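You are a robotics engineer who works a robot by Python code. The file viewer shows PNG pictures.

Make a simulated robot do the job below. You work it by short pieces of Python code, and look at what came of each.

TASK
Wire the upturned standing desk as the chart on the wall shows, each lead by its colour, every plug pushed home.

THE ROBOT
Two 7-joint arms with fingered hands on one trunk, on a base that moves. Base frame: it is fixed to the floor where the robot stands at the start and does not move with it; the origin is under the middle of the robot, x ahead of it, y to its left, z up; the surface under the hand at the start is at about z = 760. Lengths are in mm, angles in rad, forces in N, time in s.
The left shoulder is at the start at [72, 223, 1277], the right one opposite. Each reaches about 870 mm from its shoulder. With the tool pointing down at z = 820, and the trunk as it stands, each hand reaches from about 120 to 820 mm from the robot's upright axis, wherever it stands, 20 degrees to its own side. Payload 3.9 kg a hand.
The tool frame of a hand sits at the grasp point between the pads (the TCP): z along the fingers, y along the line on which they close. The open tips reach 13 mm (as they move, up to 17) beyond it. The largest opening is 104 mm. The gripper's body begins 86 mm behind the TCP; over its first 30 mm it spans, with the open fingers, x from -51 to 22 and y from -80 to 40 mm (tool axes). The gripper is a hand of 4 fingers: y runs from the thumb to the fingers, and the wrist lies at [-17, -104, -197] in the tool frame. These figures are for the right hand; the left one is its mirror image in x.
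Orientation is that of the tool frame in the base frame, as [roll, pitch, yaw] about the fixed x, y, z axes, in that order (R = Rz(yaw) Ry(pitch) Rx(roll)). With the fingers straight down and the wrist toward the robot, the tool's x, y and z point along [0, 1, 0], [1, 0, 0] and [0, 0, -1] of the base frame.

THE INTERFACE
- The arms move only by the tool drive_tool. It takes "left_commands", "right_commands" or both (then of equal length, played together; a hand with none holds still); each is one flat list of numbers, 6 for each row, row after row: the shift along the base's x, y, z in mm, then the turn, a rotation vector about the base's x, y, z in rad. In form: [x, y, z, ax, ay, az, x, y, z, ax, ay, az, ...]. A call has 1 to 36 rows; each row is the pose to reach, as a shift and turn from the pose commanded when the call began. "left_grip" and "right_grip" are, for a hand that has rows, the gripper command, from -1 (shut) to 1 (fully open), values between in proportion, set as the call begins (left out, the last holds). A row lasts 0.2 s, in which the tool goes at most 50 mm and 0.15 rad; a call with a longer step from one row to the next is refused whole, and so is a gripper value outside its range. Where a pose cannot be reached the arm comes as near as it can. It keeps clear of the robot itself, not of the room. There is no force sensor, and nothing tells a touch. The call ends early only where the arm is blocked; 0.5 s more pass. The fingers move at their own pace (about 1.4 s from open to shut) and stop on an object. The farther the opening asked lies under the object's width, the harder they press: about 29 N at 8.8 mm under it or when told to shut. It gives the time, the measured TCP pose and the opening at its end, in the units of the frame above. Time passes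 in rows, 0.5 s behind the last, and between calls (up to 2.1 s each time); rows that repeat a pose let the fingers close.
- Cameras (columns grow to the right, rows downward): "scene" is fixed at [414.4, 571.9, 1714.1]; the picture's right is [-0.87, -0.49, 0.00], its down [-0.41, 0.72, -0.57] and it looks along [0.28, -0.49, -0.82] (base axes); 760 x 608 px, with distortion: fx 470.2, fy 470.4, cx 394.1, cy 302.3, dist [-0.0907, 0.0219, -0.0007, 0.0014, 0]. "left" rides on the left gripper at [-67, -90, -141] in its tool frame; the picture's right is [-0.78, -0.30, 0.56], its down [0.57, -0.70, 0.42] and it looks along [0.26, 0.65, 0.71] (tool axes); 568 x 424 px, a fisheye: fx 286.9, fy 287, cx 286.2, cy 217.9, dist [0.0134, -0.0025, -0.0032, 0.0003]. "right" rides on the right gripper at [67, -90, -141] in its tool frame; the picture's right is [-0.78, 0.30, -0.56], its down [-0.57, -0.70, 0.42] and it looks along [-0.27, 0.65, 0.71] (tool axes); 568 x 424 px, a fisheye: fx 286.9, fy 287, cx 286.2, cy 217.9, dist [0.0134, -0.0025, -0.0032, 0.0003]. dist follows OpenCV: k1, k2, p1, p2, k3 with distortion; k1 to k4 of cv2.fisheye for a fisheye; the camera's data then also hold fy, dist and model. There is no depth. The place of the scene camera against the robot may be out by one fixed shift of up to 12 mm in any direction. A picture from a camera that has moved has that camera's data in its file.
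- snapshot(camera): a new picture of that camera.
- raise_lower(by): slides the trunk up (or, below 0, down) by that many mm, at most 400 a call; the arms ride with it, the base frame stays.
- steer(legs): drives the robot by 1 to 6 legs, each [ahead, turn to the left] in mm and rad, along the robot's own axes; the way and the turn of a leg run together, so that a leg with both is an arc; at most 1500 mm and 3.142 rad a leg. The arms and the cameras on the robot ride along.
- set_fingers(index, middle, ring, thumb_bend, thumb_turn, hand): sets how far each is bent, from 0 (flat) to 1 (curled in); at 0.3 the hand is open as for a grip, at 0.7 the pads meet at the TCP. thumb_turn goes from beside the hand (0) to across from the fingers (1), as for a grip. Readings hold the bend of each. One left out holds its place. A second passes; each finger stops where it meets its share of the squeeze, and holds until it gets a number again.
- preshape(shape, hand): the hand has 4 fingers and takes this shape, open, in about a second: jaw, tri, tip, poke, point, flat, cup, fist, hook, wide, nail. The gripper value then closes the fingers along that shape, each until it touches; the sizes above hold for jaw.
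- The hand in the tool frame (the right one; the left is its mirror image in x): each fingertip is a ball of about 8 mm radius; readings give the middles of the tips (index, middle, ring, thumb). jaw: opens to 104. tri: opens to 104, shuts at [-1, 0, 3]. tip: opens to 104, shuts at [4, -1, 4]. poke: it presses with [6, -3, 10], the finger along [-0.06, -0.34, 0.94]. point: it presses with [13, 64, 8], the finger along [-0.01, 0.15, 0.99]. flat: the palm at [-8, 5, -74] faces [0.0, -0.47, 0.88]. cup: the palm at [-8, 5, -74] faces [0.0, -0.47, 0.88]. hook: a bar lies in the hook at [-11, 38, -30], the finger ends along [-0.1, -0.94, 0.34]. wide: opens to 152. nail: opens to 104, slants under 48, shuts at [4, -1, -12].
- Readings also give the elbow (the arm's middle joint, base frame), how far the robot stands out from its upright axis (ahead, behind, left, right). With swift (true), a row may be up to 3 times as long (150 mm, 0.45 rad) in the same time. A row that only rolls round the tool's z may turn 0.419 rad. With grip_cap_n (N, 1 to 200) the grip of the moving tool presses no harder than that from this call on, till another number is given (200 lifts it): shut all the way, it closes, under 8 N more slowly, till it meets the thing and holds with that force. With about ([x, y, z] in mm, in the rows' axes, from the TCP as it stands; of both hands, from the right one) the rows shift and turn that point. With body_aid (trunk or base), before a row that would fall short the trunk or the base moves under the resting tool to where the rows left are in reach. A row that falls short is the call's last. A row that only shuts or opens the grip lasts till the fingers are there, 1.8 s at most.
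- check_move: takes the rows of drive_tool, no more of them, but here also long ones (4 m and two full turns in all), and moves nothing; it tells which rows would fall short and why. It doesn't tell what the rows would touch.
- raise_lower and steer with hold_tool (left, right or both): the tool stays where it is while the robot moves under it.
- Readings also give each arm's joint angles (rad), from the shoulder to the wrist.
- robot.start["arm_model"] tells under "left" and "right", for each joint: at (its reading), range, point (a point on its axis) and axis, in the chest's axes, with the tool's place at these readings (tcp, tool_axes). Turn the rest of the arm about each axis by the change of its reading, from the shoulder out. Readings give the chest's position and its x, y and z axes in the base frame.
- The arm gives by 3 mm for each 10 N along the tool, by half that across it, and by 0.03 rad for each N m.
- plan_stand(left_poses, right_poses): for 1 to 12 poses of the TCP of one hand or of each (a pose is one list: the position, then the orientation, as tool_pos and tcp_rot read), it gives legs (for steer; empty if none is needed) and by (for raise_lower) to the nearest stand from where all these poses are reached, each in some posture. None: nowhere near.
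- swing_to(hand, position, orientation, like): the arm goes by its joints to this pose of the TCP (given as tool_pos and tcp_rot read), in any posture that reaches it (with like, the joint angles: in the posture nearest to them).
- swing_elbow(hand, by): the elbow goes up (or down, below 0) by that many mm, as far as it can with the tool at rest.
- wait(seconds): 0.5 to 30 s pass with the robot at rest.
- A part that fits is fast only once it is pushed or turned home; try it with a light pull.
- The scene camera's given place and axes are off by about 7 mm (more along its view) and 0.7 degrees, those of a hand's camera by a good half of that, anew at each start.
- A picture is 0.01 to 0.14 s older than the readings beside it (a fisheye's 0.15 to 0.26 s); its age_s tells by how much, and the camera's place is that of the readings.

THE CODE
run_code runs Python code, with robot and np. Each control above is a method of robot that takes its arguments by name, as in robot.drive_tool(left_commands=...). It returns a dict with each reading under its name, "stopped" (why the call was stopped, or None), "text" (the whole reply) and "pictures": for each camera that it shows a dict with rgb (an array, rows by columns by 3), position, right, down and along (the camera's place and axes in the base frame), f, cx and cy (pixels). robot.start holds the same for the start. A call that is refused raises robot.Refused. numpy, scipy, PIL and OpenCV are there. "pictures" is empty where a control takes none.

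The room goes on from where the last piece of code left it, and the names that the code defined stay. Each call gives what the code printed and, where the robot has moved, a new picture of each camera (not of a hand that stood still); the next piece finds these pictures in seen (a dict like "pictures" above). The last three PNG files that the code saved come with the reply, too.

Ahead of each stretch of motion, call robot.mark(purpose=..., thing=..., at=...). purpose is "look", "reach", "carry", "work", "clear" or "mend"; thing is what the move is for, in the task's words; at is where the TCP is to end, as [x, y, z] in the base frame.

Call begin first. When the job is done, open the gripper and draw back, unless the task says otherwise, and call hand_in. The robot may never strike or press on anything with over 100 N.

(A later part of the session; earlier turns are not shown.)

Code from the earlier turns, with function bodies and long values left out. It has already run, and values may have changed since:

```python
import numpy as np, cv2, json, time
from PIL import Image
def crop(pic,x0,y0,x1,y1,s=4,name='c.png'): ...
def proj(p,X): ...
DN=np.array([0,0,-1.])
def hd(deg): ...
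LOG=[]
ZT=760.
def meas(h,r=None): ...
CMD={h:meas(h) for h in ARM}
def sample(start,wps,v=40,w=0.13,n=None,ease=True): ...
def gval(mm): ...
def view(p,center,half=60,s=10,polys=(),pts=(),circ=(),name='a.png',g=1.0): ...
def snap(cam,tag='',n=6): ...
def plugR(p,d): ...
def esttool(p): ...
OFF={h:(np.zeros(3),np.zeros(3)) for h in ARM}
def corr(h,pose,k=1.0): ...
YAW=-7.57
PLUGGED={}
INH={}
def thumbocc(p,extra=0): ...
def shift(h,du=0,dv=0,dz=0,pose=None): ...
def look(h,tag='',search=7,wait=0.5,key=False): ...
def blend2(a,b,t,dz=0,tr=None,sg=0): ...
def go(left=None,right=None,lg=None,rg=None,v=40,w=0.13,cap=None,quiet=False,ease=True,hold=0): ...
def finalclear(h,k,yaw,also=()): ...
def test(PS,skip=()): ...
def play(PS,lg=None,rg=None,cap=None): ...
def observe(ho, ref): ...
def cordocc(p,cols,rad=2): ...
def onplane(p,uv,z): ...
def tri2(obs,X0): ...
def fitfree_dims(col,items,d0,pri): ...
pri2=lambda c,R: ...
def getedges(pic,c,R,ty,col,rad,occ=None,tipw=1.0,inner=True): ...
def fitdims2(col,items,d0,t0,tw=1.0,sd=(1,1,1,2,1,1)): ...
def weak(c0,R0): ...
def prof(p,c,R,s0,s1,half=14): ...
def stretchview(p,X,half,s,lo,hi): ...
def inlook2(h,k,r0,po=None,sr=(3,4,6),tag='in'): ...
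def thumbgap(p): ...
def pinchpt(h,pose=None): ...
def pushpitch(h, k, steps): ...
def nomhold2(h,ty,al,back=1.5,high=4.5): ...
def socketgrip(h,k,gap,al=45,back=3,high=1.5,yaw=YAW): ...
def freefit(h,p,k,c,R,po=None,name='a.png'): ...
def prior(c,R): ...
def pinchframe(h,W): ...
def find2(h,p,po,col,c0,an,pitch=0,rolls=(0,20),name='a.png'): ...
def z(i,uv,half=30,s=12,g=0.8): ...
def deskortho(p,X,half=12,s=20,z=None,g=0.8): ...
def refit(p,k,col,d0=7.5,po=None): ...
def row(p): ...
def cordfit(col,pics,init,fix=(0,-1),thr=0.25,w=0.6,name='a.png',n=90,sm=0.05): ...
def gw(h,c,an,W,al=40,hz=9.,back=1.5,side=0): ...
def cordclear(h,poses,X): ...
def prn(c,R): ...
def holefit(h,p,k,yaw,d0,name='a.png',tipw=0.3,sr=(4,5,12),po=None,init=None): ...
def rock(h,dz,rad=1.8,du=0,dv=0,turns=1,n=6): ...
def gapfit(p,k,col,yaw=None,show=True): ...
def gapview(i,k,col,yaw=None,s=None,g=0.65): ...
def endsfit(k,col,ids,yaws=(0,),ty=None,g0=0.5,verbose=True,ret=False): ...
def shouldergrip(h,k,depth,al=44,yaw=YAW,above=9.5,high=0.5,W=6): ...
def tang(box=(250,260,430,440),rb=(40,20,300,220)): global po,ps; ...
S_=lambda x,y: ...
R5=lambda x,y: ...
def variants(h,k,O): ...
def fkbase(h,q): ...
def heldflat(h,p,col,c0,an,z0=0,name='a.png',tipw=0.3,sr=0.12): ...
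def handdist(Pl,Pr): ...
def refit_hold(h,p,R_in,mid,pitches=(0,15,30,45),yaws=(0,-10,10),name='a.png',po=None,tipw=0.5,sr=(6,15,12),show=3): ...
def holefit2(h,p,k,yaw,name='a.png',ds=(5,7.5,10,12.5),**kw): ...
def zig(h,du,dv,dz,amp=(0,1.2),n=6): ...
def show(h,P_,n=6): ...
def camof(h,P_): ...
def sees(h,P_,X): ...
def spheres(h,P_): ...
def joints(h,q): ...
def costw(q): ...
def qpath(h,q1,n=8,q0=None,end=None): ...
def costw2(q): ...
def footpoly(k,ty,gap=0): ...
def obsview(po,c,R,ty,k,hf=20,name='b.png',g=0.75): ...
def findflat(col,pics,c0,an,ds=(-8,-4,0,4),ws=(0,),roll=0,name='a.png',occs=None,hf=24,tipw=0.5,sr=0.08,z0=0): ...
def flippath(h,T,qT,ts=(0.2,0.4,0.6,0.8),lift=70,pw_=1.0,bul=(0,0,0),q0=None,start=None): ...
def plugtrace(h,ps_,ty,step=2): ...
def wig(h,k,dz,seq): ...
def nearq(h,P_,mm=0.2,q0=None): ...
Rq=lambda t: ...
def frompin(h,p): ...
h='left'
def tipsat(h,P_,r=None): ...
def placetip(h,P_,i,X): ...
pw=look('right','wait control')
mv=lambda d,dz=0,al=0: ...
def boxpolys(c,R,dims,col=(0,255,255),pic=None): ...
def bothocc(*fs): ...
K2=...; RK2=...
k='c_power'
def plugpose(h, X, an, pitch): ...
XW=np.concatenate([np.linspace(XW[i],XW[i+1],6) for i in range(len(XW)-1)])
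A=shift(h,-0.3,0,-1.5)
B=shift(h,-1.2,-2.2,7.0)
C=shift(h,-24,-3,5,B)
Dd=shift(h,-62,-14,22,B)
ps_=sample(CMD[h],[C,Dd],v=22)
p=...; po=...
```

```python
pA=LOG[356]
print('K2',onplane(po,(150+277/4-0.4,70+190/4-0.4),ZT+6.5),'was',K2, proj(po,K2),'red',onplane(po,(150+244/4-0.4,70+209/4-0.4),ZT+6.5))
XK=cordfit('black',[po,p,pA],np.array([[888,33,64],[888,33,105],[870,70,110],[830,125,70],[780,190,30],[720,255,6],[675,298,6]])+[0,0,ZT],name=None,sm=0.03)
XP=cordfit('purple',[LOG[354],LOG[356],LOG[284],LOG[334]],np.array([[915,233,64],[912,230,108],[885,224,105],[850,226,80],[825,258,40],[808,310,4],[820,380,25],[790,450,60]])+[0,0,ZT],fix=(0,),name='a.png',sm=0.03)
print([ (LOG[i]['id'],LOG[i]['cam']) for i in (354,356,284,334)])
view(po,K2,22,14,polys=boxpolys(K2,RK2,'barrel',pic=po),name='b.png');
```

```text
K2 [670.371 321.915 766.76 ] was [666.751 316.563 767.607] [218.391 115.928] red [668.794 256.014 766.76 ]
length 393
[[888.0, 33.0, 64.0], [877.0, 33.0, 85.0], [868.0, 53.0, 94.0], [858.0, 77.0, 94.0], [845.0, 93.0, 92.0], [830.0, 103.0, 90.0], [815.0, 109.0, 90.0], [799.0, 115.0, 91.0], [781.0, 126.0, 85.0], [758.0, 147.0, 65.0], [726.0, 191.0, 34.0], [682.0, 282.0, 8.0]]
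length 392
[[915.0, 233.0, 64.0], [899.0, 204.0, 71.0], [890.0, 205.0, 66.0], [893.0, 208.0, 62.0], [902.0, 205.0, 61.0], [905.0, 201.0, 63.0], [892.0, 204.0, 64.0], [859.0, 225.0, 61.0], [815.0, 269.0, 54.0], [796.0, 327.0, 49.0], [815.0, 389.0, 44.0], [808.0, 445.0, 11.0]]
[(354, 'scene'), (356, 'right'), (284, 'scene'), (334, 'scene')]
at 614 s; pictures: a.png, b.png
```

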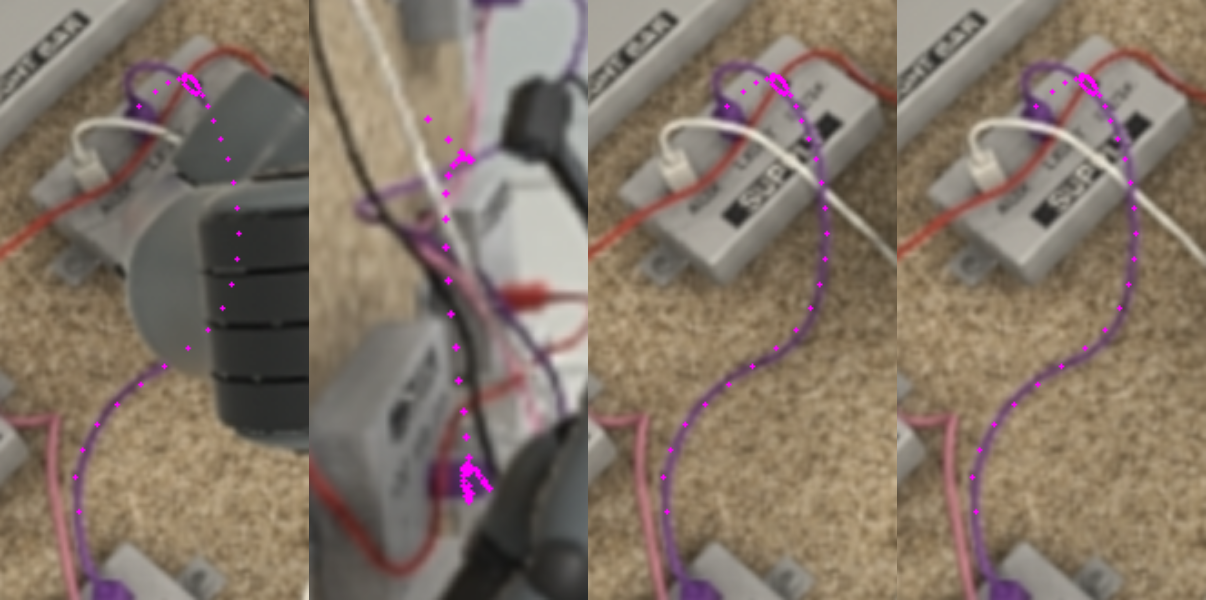

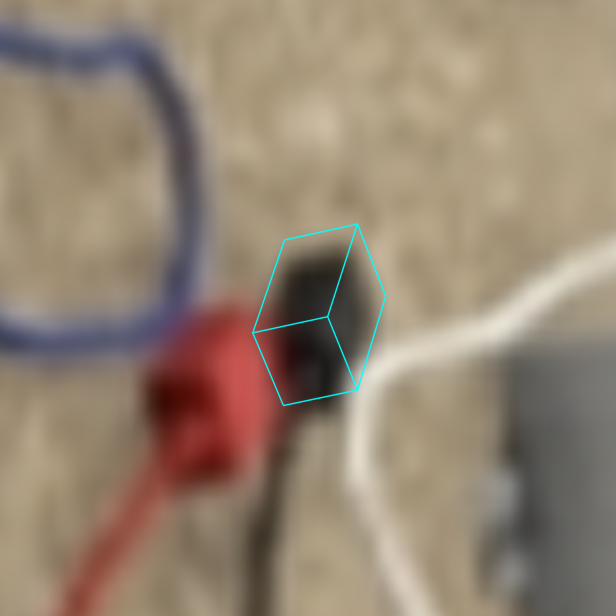

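```python
anK=114; lf=hd(anK+90); K2[2]=ZT+6.5
cR=np.array([669,254,ZT+6.5]); RR=plugR(hd(97),DN)
def objclear(h,P_,c,R,half):
    out=[]
    for nm,X,r_ in spheres(h,P_):
        q=np.abs((X-c)@R)-half; out.append((round(float(np.linalg.norm(np.maximum(q,0))+min(q.max(),0)-r_),1),nm))
    return sorted(out)[:3]
for al in (41,46,50,54):
    for an in (104,114):
        G=gw(h,K2,an,14.8,al,10.5,back=3); print(al,an,objclear(h,G,cR+hd(97)*4,RR,np.array([18,9.4,6.5])),nearq(h,G).round(2))
G0=gw(h,K2,112,14.8,50,10.5,back=3)
HK=corr(h,placetip(h,G0,3,K2*[1,1,0]-hd(anK)*2+lf*4+[0,0,ZT+38]))
qT=nearq(h,HK); L0=(CMD[h][0]+[-35,-5,40],CMD[h][1])
WL=[L0]+flippath(h,HK,qT,lift=70,start=L0,bul=(-50,0,0)); ps_=sample(CMD[h],WL); ok=test({h:ps_}); cordclear(h,ps_,XK); cordclear(h,ps_,XW)
```

```text
41 104 [(-9.9, 'ringPIP'), (0.3, 'midPIP'), (17.3, 'idxDIP')] [ 0.91  0.76 -1.53  0.94 -1.46  1.67  1.26]
41 114 [(-8.6, 'ringPIP'), (0.3, 'midPIP'), (11.9, 'idxDIP')] [ 1.09  0.75 -1.95  0.9  -1.    1.51  1.27]
46 104 [(-14.9, 'ringPIP'), (-3.3, 'midPIP'), (16.2, 'ringK')] [ 0.95  0.69 -1.6   0.87 -1.45  1.7   1.3 ]
46 114 [(-8.6, 'ringPIP'), (-3.3, 'midPIP'), (10.9, 'idxDIP')] [ 0.9   0.69 -1.51  0.78 -1.41  1.72  1.35]
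50 104 [(-14.0, 'ringPIP'), (-6.2, 'midPIP'), (12.7, 'ringK')] [ 0.96  0.64 -1.65  0.8  -1.44  1.73  1.32]
50 114 [(-8.7, 'ringPIP'), (-6.2, 'midPIP'), (10.2, 'idxDIP')] [ 0.91  0.63 -1.55  0.7  -1.41  1.76  1.36]
54 104 [(-10.0, 'ringPIP'), (-9.2, 'midPIP'), (10.1, 'ringK')] [ 0.97  0.58 -1.69  0.72 -1.44  1.76  1.33]
54 114 [(-9.2, 'midPIP'), (-8.9, 'ringPIP'), (9.6, 'idxDIP')] [ 0.93  0.56 -1.59  0.6  -1.41  1.79  1.36]
left
 clear: [('ringPIP', (18.6, 'desk', 17)), ('midPIP', (31.4, 'desk', 17)), ('idxDIP', (33.7, 'desk', 17)), ('ringK', (41.3, 'desk', 17)), ('idxPIP', (43.6, 'desk', 17))]
 ik: maxerr 0.0 0.000 minmargin 0.06 qend [ 1.121  0.768 -1.769  1.356  1.982 -1.594 -1.324] elbow [ 611.  371. 1178.]
  18 rows; every row is in reach
 cord clearance [('thumb', (26, 17)), ('ringPIP', (32, 17)), ('palm', (33, 17)), ('thumbIP', (38, 0)), ('ringK', (38, 17))]
 cord clearance [('thumb', (15, 17)), ('thumbIP', (28, 17)), ('palm', (33, 17)), ('palm2', (34, 17)), ('flange', (36, 17))]
at 614 s; pictures: scene
```

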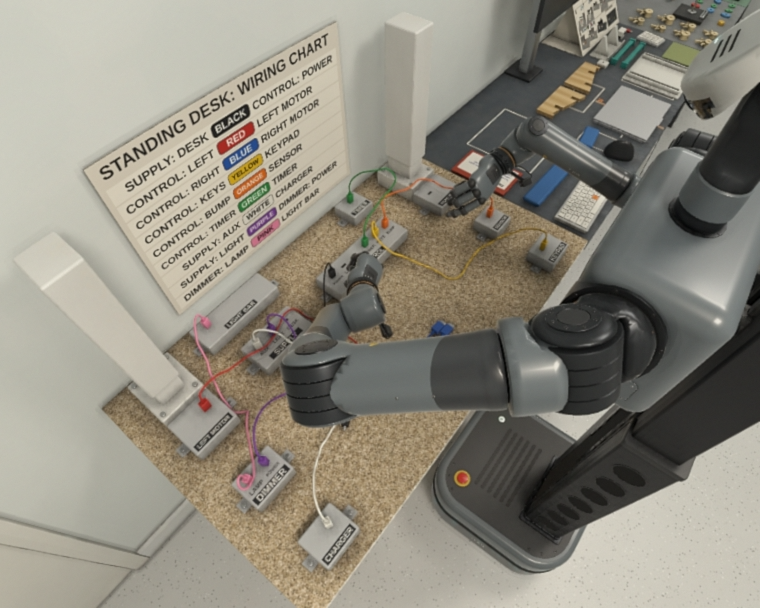

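```python
for al in (33,30,27):
    G=gw(h,K2,114,14.8,al,10,back=3); print(al,objclear(h,G,cR+hd(97)*4,RR,np.array([18,9.4,6.5])),nearq(h,G).round(2))
sv=INH[h]; INH[h]=nomhold2(h,'barrel',29,back=3,high=3)
for yw in (YAW,YAW+25,YAW+50): finalclear(h,'s_desk',yw)
INH[h]=sv
G0=gw(h,K2,114,14.8,29,10,back=3)
HK=corr(h,placetip(h,G0,3,K2*[1,1,0]-hd(anK)*2+lf*12+[0,0,ZT+36]))
qT=nearq(h,HK,q0=np.array([1.09,0.75,-1.95,0.9,-1.,1.51,1.27])); L0=(CMD[h][0]+[-35,-5,40],CMD[h][1])
WL=[L0]+flippath(h,HK,qT,lift=70,start=L0,bul=(-50,0,0)); ps_=sample(CMD[h],WL); ok=test({h:ps_}); cordclear(h,ps_,XK); cordclear(h,ps_,XW)
if ok:
    robot.mark(purpose='reach',thing='second black plug',at=G0[0].tolist())
    r=play({h:ps_},lg=gval(24)); p=look(h,'hover K2')
    view(p,np.array([270.,310]),90,6,polys=boxpolys(K2,RK2,'barrel',pic=p),name='a.png',g=0.7)
```

```text
33 [(-2.2, 'ringPIP'), (5.4, 'midPIP'), (13.5, 'idxDIP')] [ 1.1   0.85 -1.93  1.02 -0.97  1.41  1.19]
30 [(0.7, 'ringPIP'), (7.4, 'midPIP'), (14.2, 'idxDIP')] [ 1.09  0.89 -1.93  1.06 -0.96  1.38  1.16]
27 [(3.6, 'ringPIP'), (9.3, 'midPIP'), (14.9, 'idxDIP')] [ 1.09  0.93 -1.92  1.09 -0.94  1.34  1.12]
left s_desk -7.57 [('thumbIP|s_light', 11.7), ('thumbIP|supply', 12.3), ('thumb|s_light', 15.5), ('thumbIP|cord s_light', 16.0)] cam [707. 381.] 10 | ik [(1.04, [0.42, 0.93, -1.08, 1.47, 0.88, 0.34, -0.94])]
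left s_desk 17.43 [('thumbIP|supply', 12.3), ('thumb|s_light', 18.5), ('idxDIP|supply', 19.9), ('thumb|cord s_light', 23.3)] cam [692. 303.] 10 | ik [(1.14, [0.27, 0.74, -0.77, 1.29, -1.69, -0.31, 1.56])]
left s_desk 42.43 [('thumbIP|supply', 12.3), ('idxDIP|supply', 19.4), ('thumb|s_light', 23.7), ('cam|desk', 25.8)] cam [712. 226.] 10 | ik [(0.63, [0.13, 0.23, -0.45, 1.23, -1.39, -0.56, 0.81])]
left
 clear: [('idxDIP', (37.0, 'desk', 15)), ('ringPIP', (38.6, 'desk', 15)), ('midPIP', (45.0, 'desk', 15)), ('thumbIP', (49.0, 'desk', 15)), ('idxPIP', (53.1, 'desk', 15))]
 ik: maxerr 0.0 0.000 minmargin 0.06 qend [ 1.134  1.032 -1.744  1.637  2.024 -1.314 -1.505] elbow [ 587.  433. 1217.]
  16 rows; every row is in reach
 cord clearance [('thumb', (27, 15)), ('thumbIP', (37, 0)), ('thumbbase', (44, 0)), ('ringPIP', (47, 15)), ('idx', (53, 15))]
 cord clearance [('thumb', (18, 15)), ('thumbIP', (32, 15)), ('ringPIP', (51, 15)), ('idx', (51, 15)), ('palm', (55, 15))]
left t 617.8 pos [641.3 295.8 796.6] err [-0.7  2.2  1.2] [0.001 0.003 0.006] open 20.5 tips [-7.7, 17.7, 5.5] [-0.4, -20.3, 3.4] q [1.39, 0.93, -2.09, 1.6, 2.28, -1.16, -1.62] elbow [612.0, 396.0, 1255.0]
view 374 hover K2 n [17, 55, 14, 12, 59, 94] res 0.21 ZT 760.27 dp [ 1.232 -0.412 -0.295 -1.594 -0.508  0.854] est-cmd [0.627 1.08  1.218] [1.61  1.583 4.586] read-cmd [-0.578  2.085  1.262]
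at 618 s; pictures: scene, left, a.png
```

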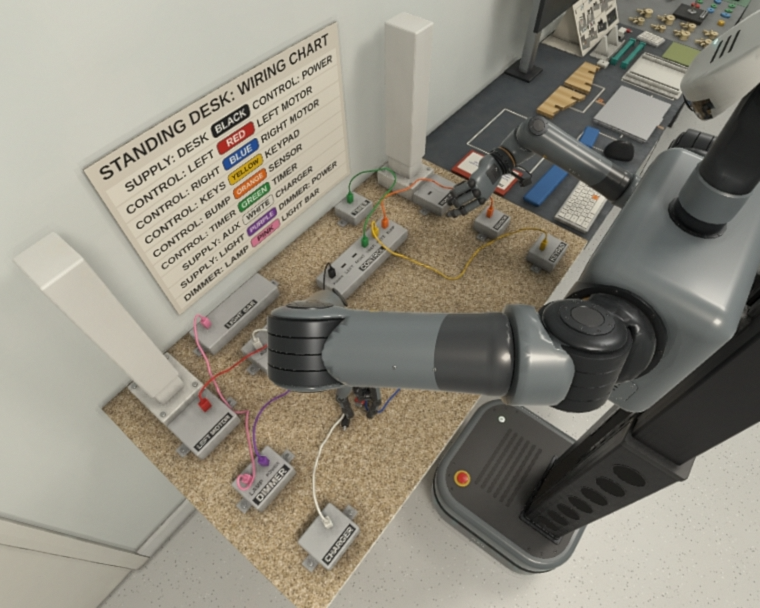

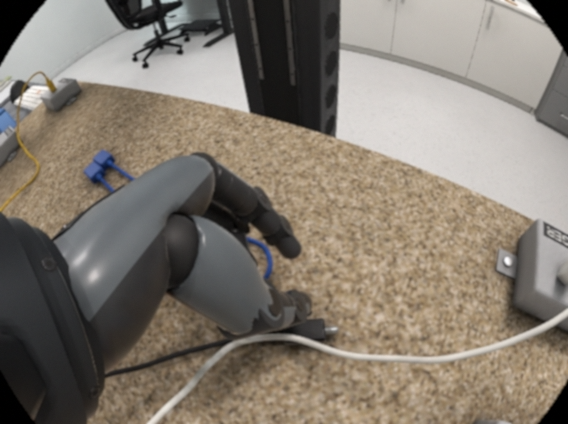

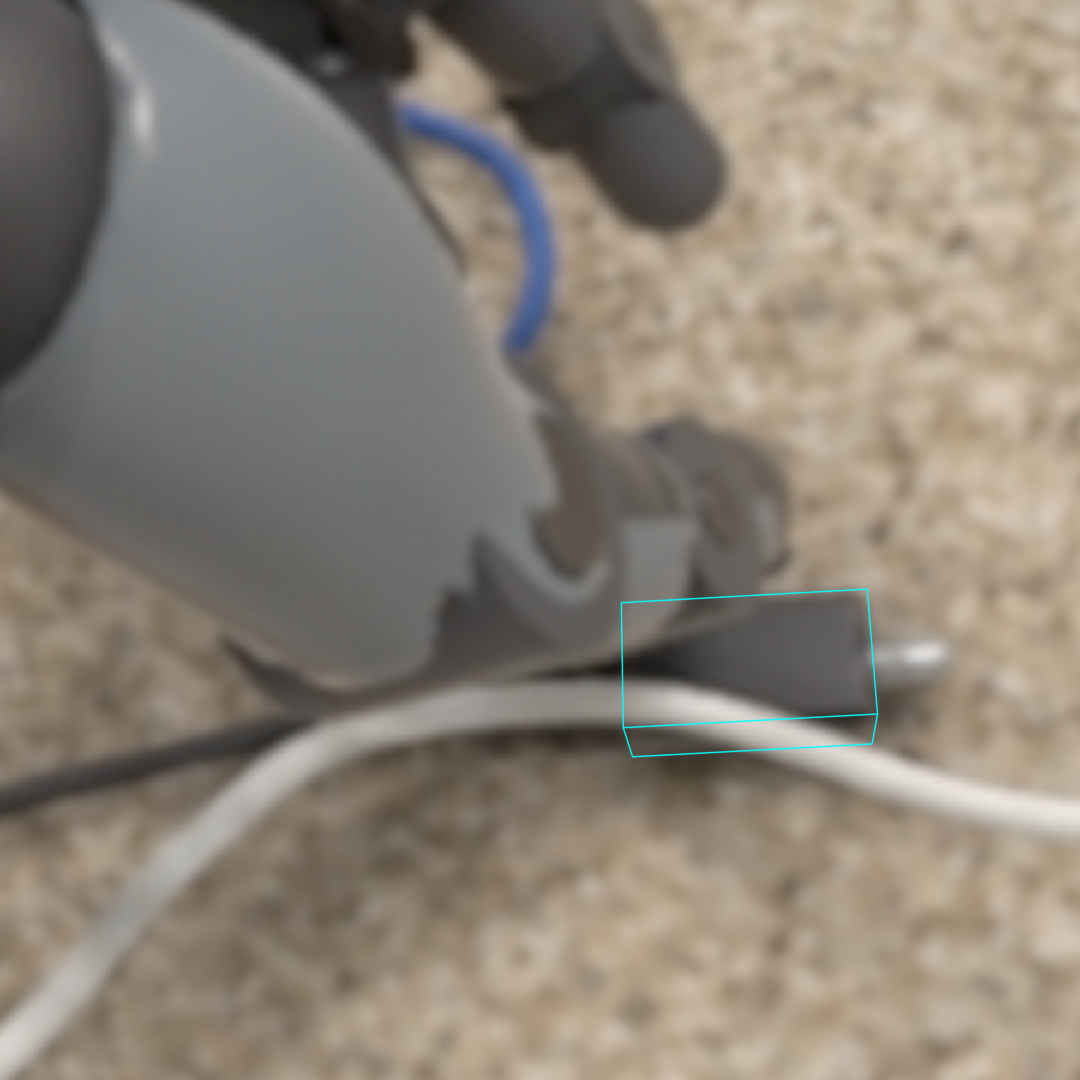

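```python
def thumbpose(lat,al_,hh): return corr(h,placetip(h,G0,3,K2*[1,1,0]+hd(anK)*al_-lf*lat+[0,0,ZT+hh]))
ps_=[thumbpose(*x) for x in ((-6,1,27),(-2,1,22.3),(5,1,22),(11,1,20),(16,0.5,16),(21,0,11.5),(24,-1,10),(20.5,-1.5,10))]
print(((tipsat(h,ps_[-1])+OFF[h][0]-K2)@plugR(hd(anK),DN)).round(1)[[0,3]])
if test({h:ps_}):
    r=play({h:ps_}); p=look(h,'at K2'); po=observe('right',pw)
    t_,Rt=esttool(p); T=t_+np.array(p['r'][h+'_fingertips'])@Rt.T
    c,R=findflat('black',[p],K2,anK,ds=(-2,0,2),name=None,tipw=0.3,sr=0.1,occs=[bothocc(thumbocc(p),cordocc(p,['white']))]); print(((T[[0,3]]-c)@R).round(1))
    view(p,np.array([280.,300]),80,6,polys=boxpolys(c,R,'barrel',pic=p),name='a.png',g=0.7)
```

```text
[[ -5.  -18.   -1. ]
 [ -1.6  20.5  -3.5]]
left
 clear: [('idxDIP', (11.3, 'desk', 7)), ('ringPIP', (13.0, 'desk', 6)), ('midPIP', (19.3, 'desk', 6)), ('thumbIP', (23.0, 'desk', 6)), ('idxPIP', (27.5, 'desk', 7))]
 ik: maxerr 0.0 0.000 minmargin 0.58 qend [ 0.991  0.951 -1.576  1.435  1.934 -1.426 -1.586] elbow [ 582.  426. 1175.]
  8 rows; every row is in reach
left t 620.4 pos [671.7 309.2 771.7] err [0.6 1.5 2.1] [-0.001  0.001  0.004] open 22.9 tips [-7.7, 17.7, 5.5] [-0.4, -20.6, 2.9] q [1.29, 0.86, -2.03, 1.39, 2.28, -1.23, -1.72] elbow [620.0, 383.0, 1227.0]
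view 375 at K2 n [31, 54, 69, 14, 15, 86] res 0.23 ZT 760.27 dp [ 0.269 -0.313  0.162 -2.44  -1.162 -1.04 ] est-cmd [0.29  1.2   2.861] [-0.578  1.642  4.075] read-cmd [0.27  1.917 2.276]
[662.  318.4   6.5] yaw 136.6 pitch -0.1 roll 0.0
    res 0.17 [18]
[664.9 315.2   6.5] yaw 139.9 pitch -0.0 roll 0.2
    res 0.21 [16]
[[ -2.9 -18.3  -4.2]
 [-14.   20.4  -5.6]]
at 621 s; pictures: scene, left, a.png
```

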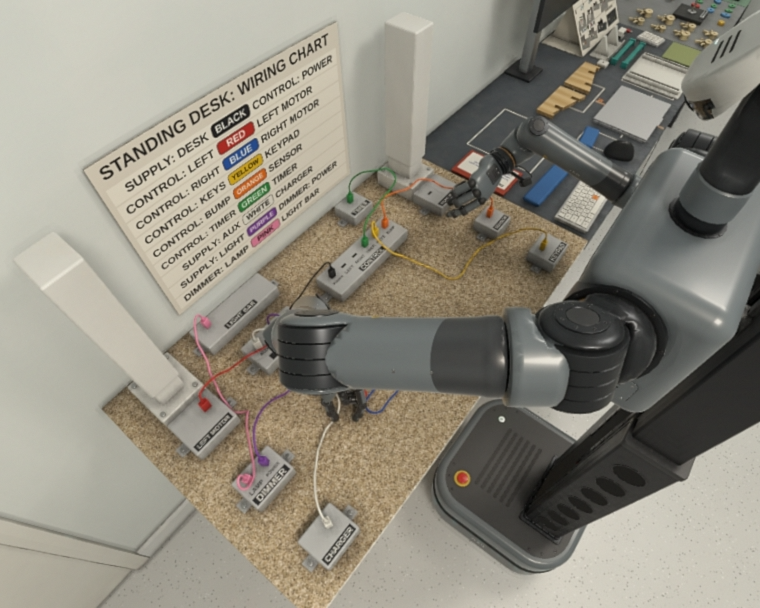

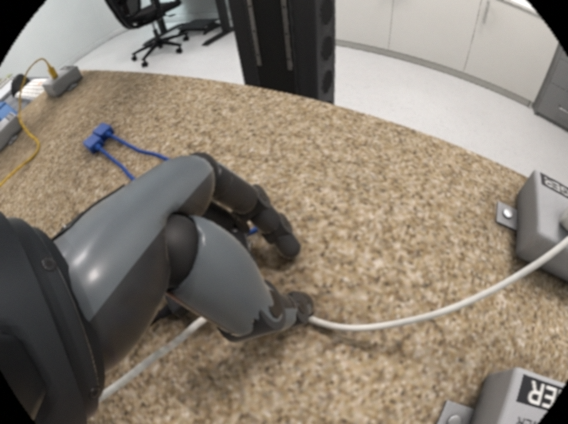

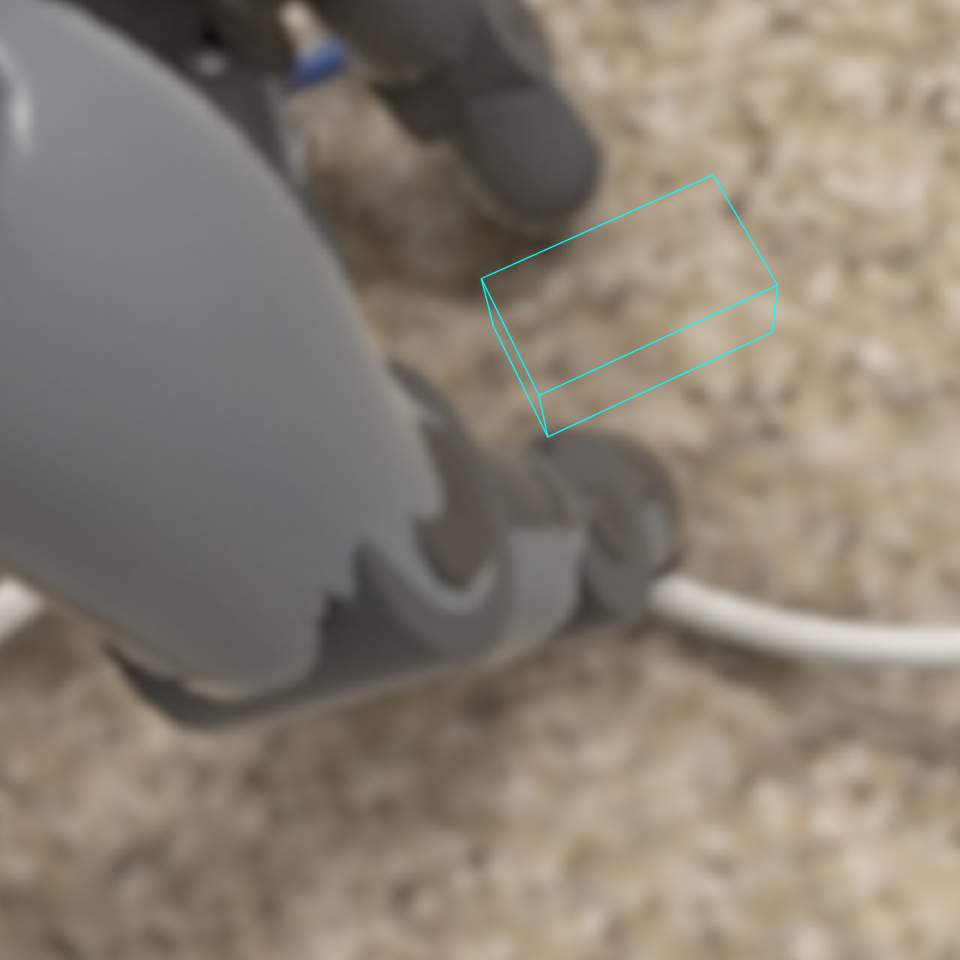

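```python
crop(po,160,70,300,270,s=6,name='c.png'); ps=snap('scene','s'); crop(ps,290,340,410,440,s=8,name='b.png')
view(p,np.array([190.,290]),70,7,name='a.png',g=0.6);
```

```text
at 621 s; pictures: c.png, b.png, a.png
```

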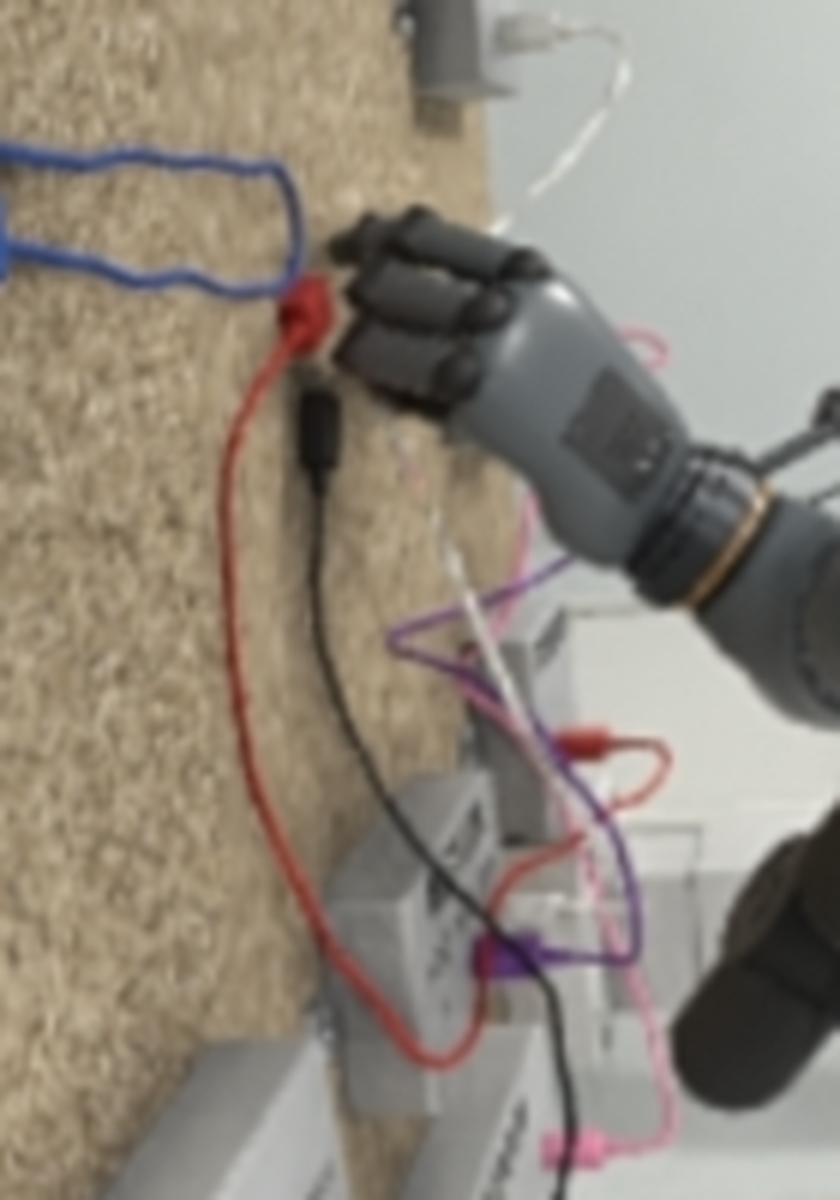

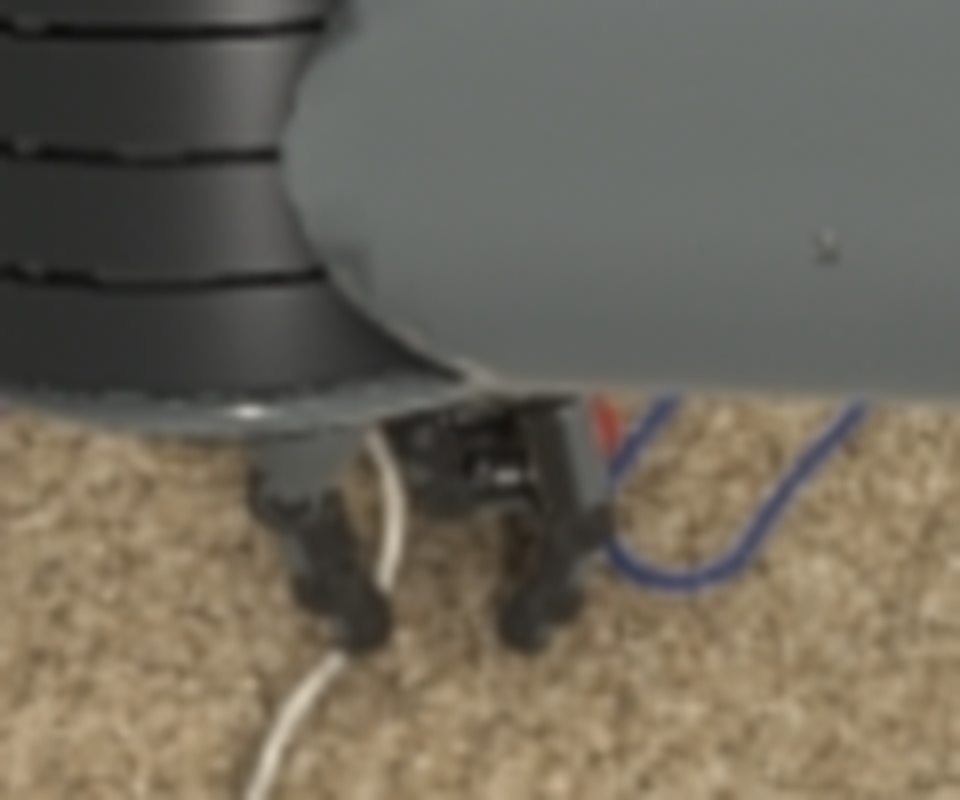

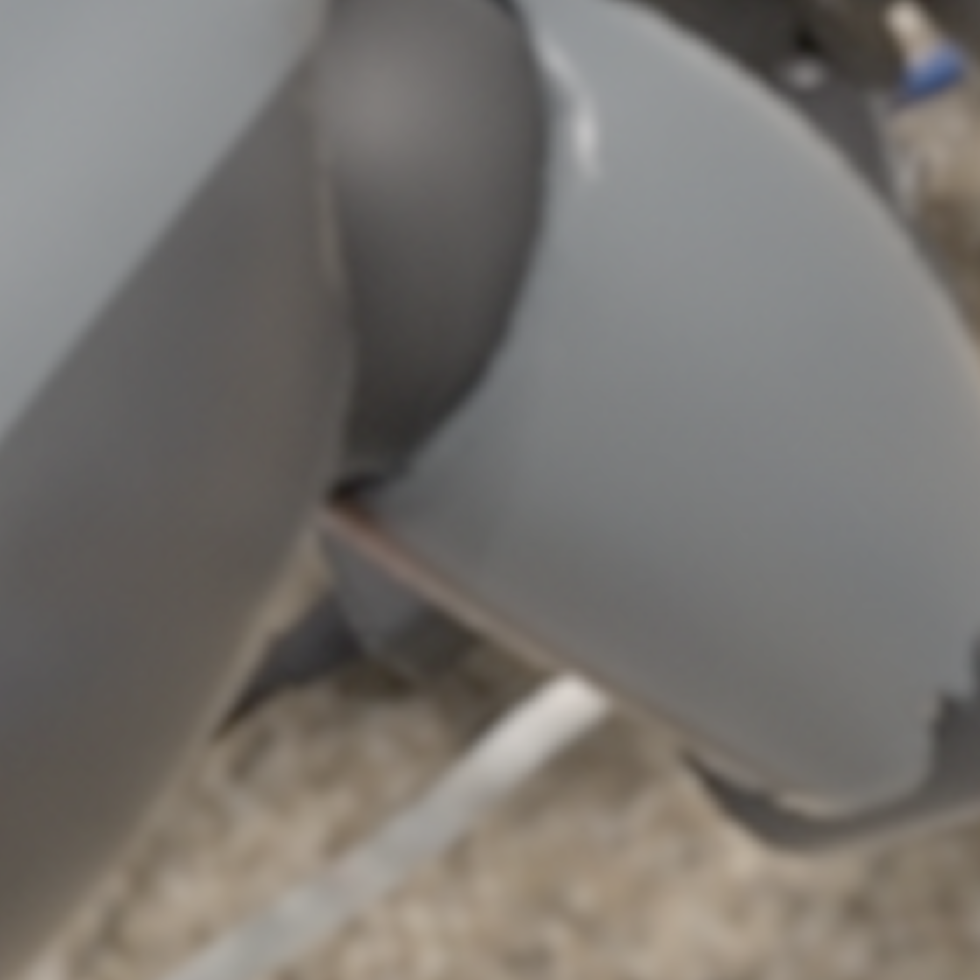

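```python
import inspect
ps=snap('scene','k2'); pl=snap('left','k2'); po=observe('right',pw)
print(ps['id'],pl['id'],po['id'])
Image.fromarray(cv2.resize(pl['rgb'],None,fx=2,fy=2,interpolation=cv2.INTER_CUBIC)).save('a.png')
Image.fromarray(cv2.resize(po['rgb'],None,fx=2,fy=2,interpolation=cv2.INTER_CUBIC)).save('b.png')
Image.fromarray(cv2.resize(ps['rgb'],None,fx=1.6,fy=1.6,interpolation=cv2.INTER_CUBIC)).save('c.png')
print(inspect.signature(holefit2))
print(CMD['left'],OFF['left'])
```

```text
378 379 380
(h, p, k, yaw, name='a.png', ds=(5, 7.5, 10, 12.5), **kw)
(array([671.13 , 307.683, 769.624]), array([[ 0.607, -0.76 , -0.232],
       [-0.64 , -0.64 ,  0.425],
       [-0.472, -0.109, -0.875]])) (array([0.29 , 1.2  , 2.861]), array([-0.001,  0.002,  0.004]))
at 621 s; pictures: a.png, b.png, c.png
```

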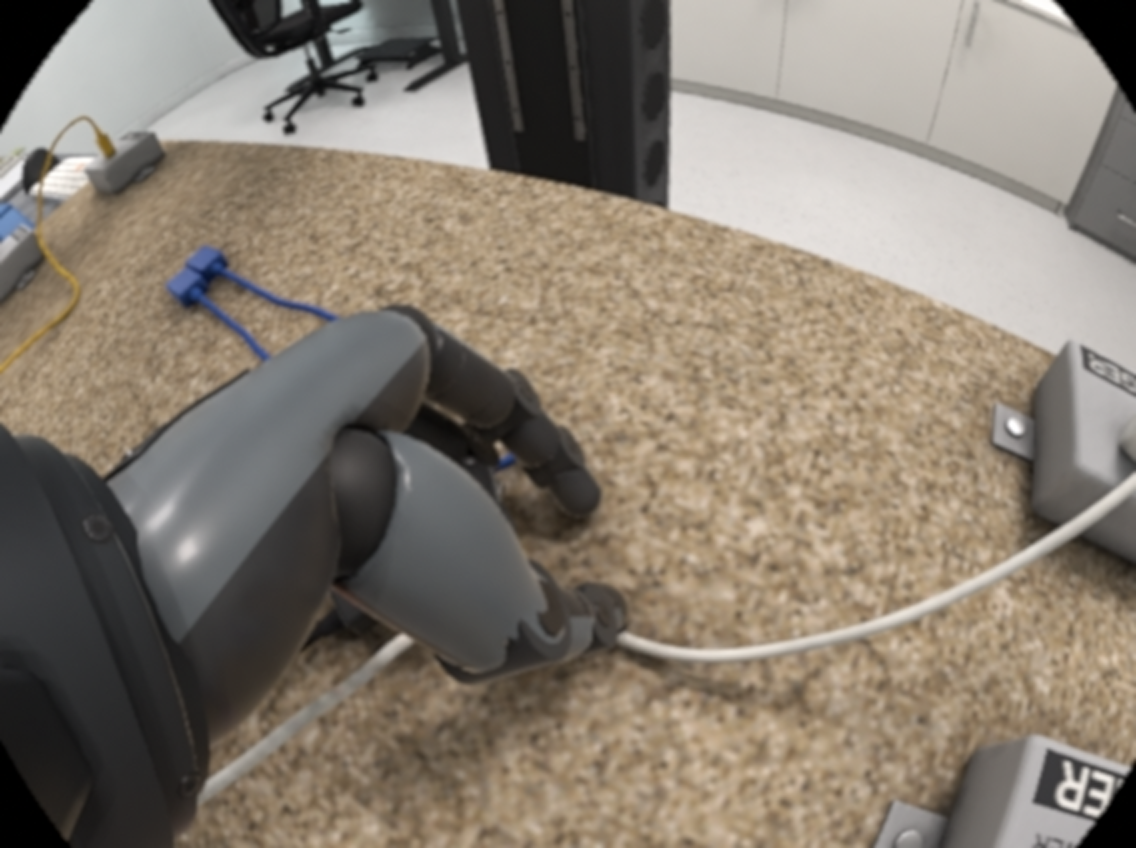

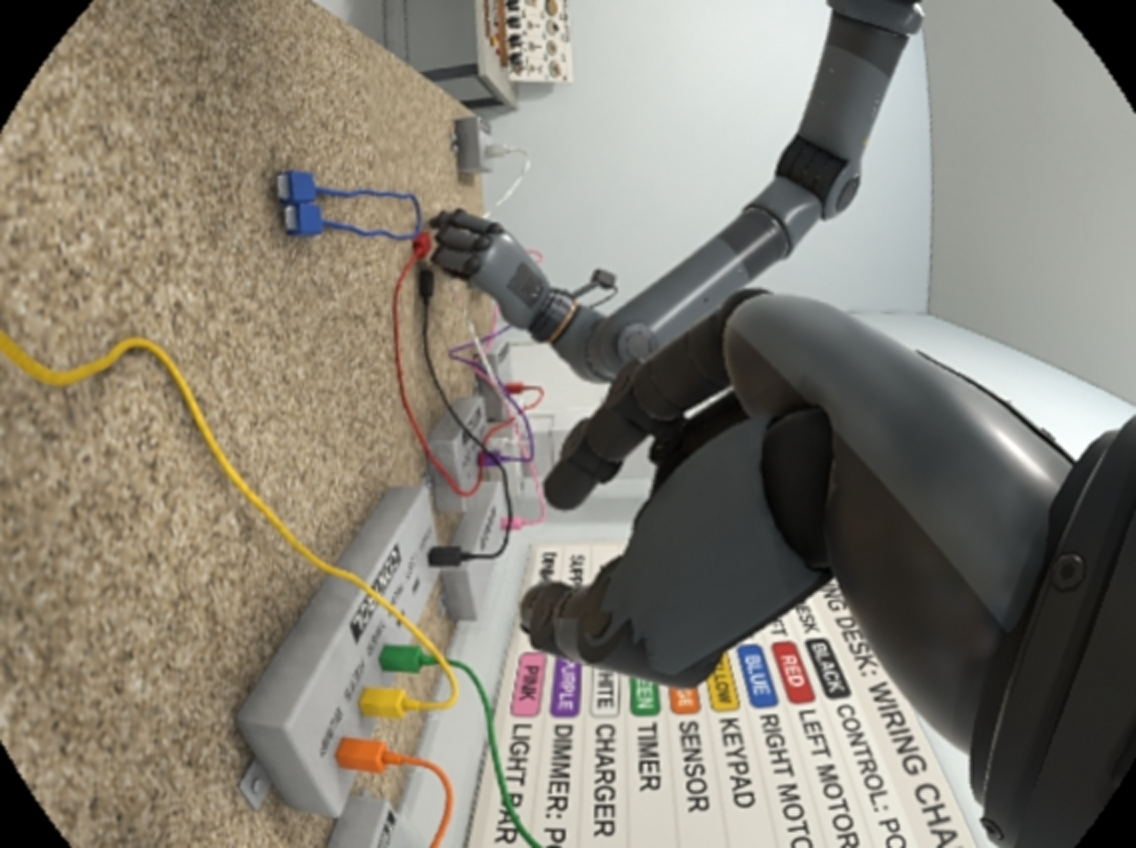

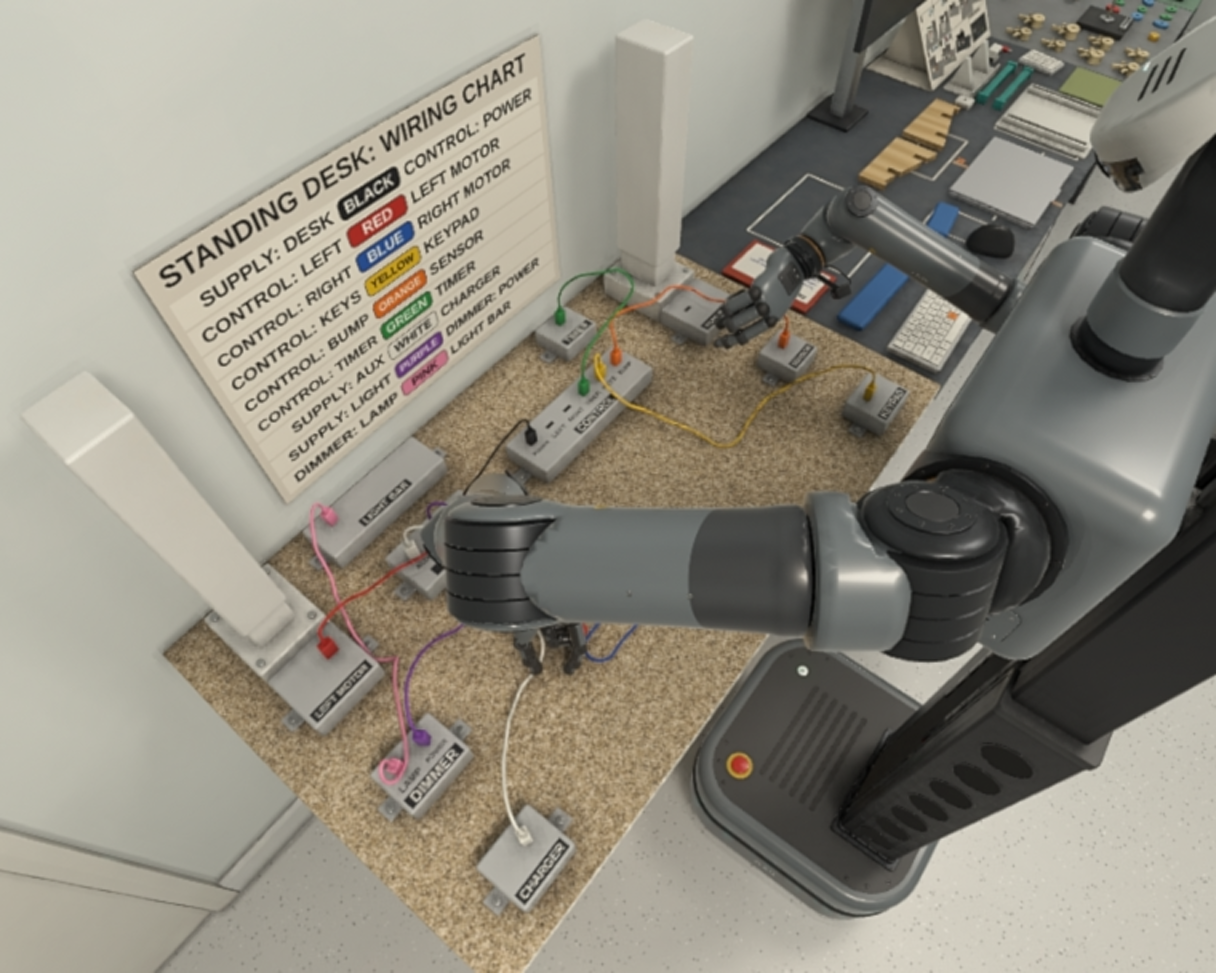

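```python
pl=p if p['id']==375 else pl
a,_=view(po,np.array([213,135]),30,12,name=None,g=0.8)
b,_=view(pl,np.array([175,310]),30,12,name=None,g=0.6)
Image.fromarray(np.hstack([a,b])).save('a.png')
for uv in [(213,141),(213,134),(213,150),(211,122)]:
    print(uv,onplane(po,uv,ZT+6.5).round(1))
for uv in [(172,311),(160,316),(153,322),(168,297)]:
    print(uv,onplane(pl,uv,ZT+6.5).round(1))
print(tipsat('left',meas('left')).round(1))
for nm,X,r_ in spheres('left',meas('left')): print(nm,(X-[0,0,ZT]).round(),r_)
```

```text
(213, 141) [709.9 252.9 766.8]
(213, 134) [696.2 260.2 766.8]
(213, 150) [727.1 243.5 766.8]
(211, 122) [669.6 258.6 766.8]
(172, 311) [722.  247.5 766.8]
(160, 316) [729.1 241.  766.8]
(153, 322) [735.2 238.4 766.8]
(168, 297) [714.7 239.2 766.8]
[[651.5 303.8 770.4]
 [692.  285.8 807.9]
 [707.6 272.2 805.3]
 [686.1 324.4 771.8]]
palm [715. 268.  94.] 38
palm2 [747. 280. 120.] 42
flange [772. 280. 144.] 50
wrist [808. 282. 186.] 58
thumbbase [724. 314.  85.] 20
thumbIP [704. 321.  37.] 12
idxPIP [641. 275.  40.] 10
idxDIP [647. 293.  22.] 8
ringPIP [681. 258.  25.] 10
midPIP [666. 272.  32.] 10
ringK [692. 238.  60.] 12
idxK [661. 267.  81.] 12
cam [740. 354. 189.] 19
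at 621 s; pictures: a.png
```

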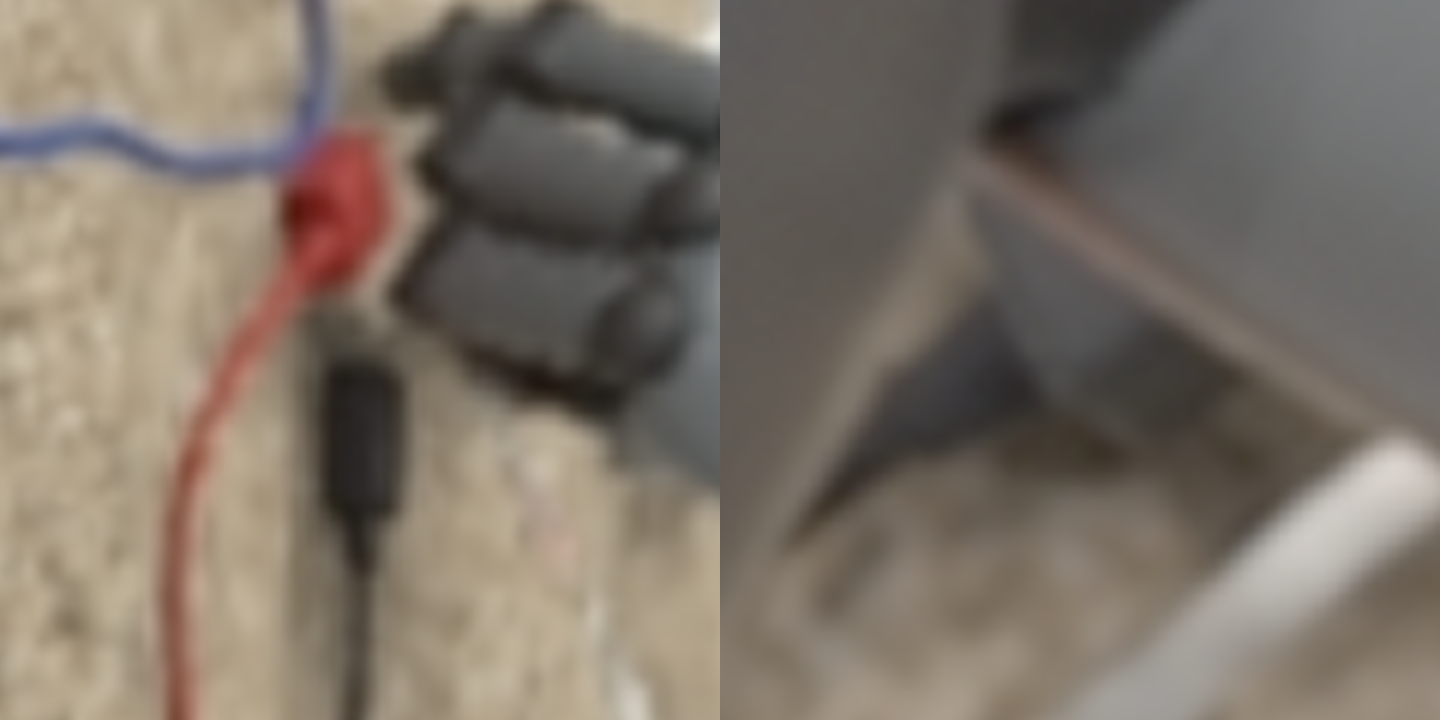

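```python
cK,RK=findflat('black',[po,pl],np.array([711,254.]),145,ds=(-4,0,4),ws=(-3,0,3),occs=[lambda X:False,thumbocc(pl)],tipw=0,sr=0.3)
cR,RR_=findflat('red',[po],np.array([669,254.]),97,ds=(-4,0,4),ws=(0,),tipw=0,name='b.png')
# white cord from left view and observer
print([onplane(pl,uv,ZT+3).round() for uv in [(312,319),(340,327),(380,326),(204,319),(180,338)]])
print([onplane(pl,uv,ZT+z_).round() for uv,z_ in [((204,319),10),((204,319),20),((150,360),20),((150,360),35),((100,398),35),((100,398),50)]])
```

```text
[706.4 253.1   6.5] yaw 165.0 pitch 1.2 roll 0.0
    res 0.17 [15, 25]
[706.4 253.1   6.5] yaw 165.1 pitch 1.2 roll 0.3
    res 0.17 [15, 25]
[711.4 258.1   4.7] yaw 154.9 pitch -0.0 roll 0.0
    res 0.17 [15, 20]
[670.8 247.    6.5] yaw 89.9 pitch 0.1 roll 0.1
    res 0.17 [15]
Traceback (most recent call last):
  File "code448", line 2, in <module>
    cR,RR_=findflat('red',[po],np.array([669,254.]),97,ds=(-4,0,4),ws=(0,),tipw=0,name='b.png')
           ~~~~~~~~^^^^^^^^^^^^^^^^^^^^^^^^^^^^^^^^^^^^^^^^^^^^^^^^^^^^^^^^^^^^^^^^^^^^^^^^^^^^
  File "code373", line 17, in findflat
    f_=int(np.clip(hf*260/np.linalg.norm(c-q['position'])*q['f']/287,12,45)); ims.append(cv2.resize(np.vstack(np.hsplit(plugview(q,c,R,ty,f_,12,name=None,g=0.8),2)),(320,640),interpolation=cv2.INTER_AREA))
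                                                                                                                        ~~~~~~~~^^^^^^^^^^^^^^^^^^^^^^^^^^^^^^^^
  File "code26", line 12, in plugview
    a=view(pic,ce,half,s,polys=boxpolys(c,R,DIM[ty],pic=pic)+tippolys(pic,c,R,ty)+list(extra),name=None,g=g)[0]
                                                             ~~~~~~~~^^^^^^^^^^^^
  File "code26", line 7, in tippolys
    if ty!='barrel': return boxpolys(c,R,t,col,pic=pic,off=dm[0]/2+t[0]/2)
                            ~~~~~~~~^^^^^^^^^^^^^^^^^^^^^^^^^^^^^^^^^^^^^^
TypeError: boxpolys() got an unexpected keyword argument 'off'
at 621 s; pictures: a.png
```

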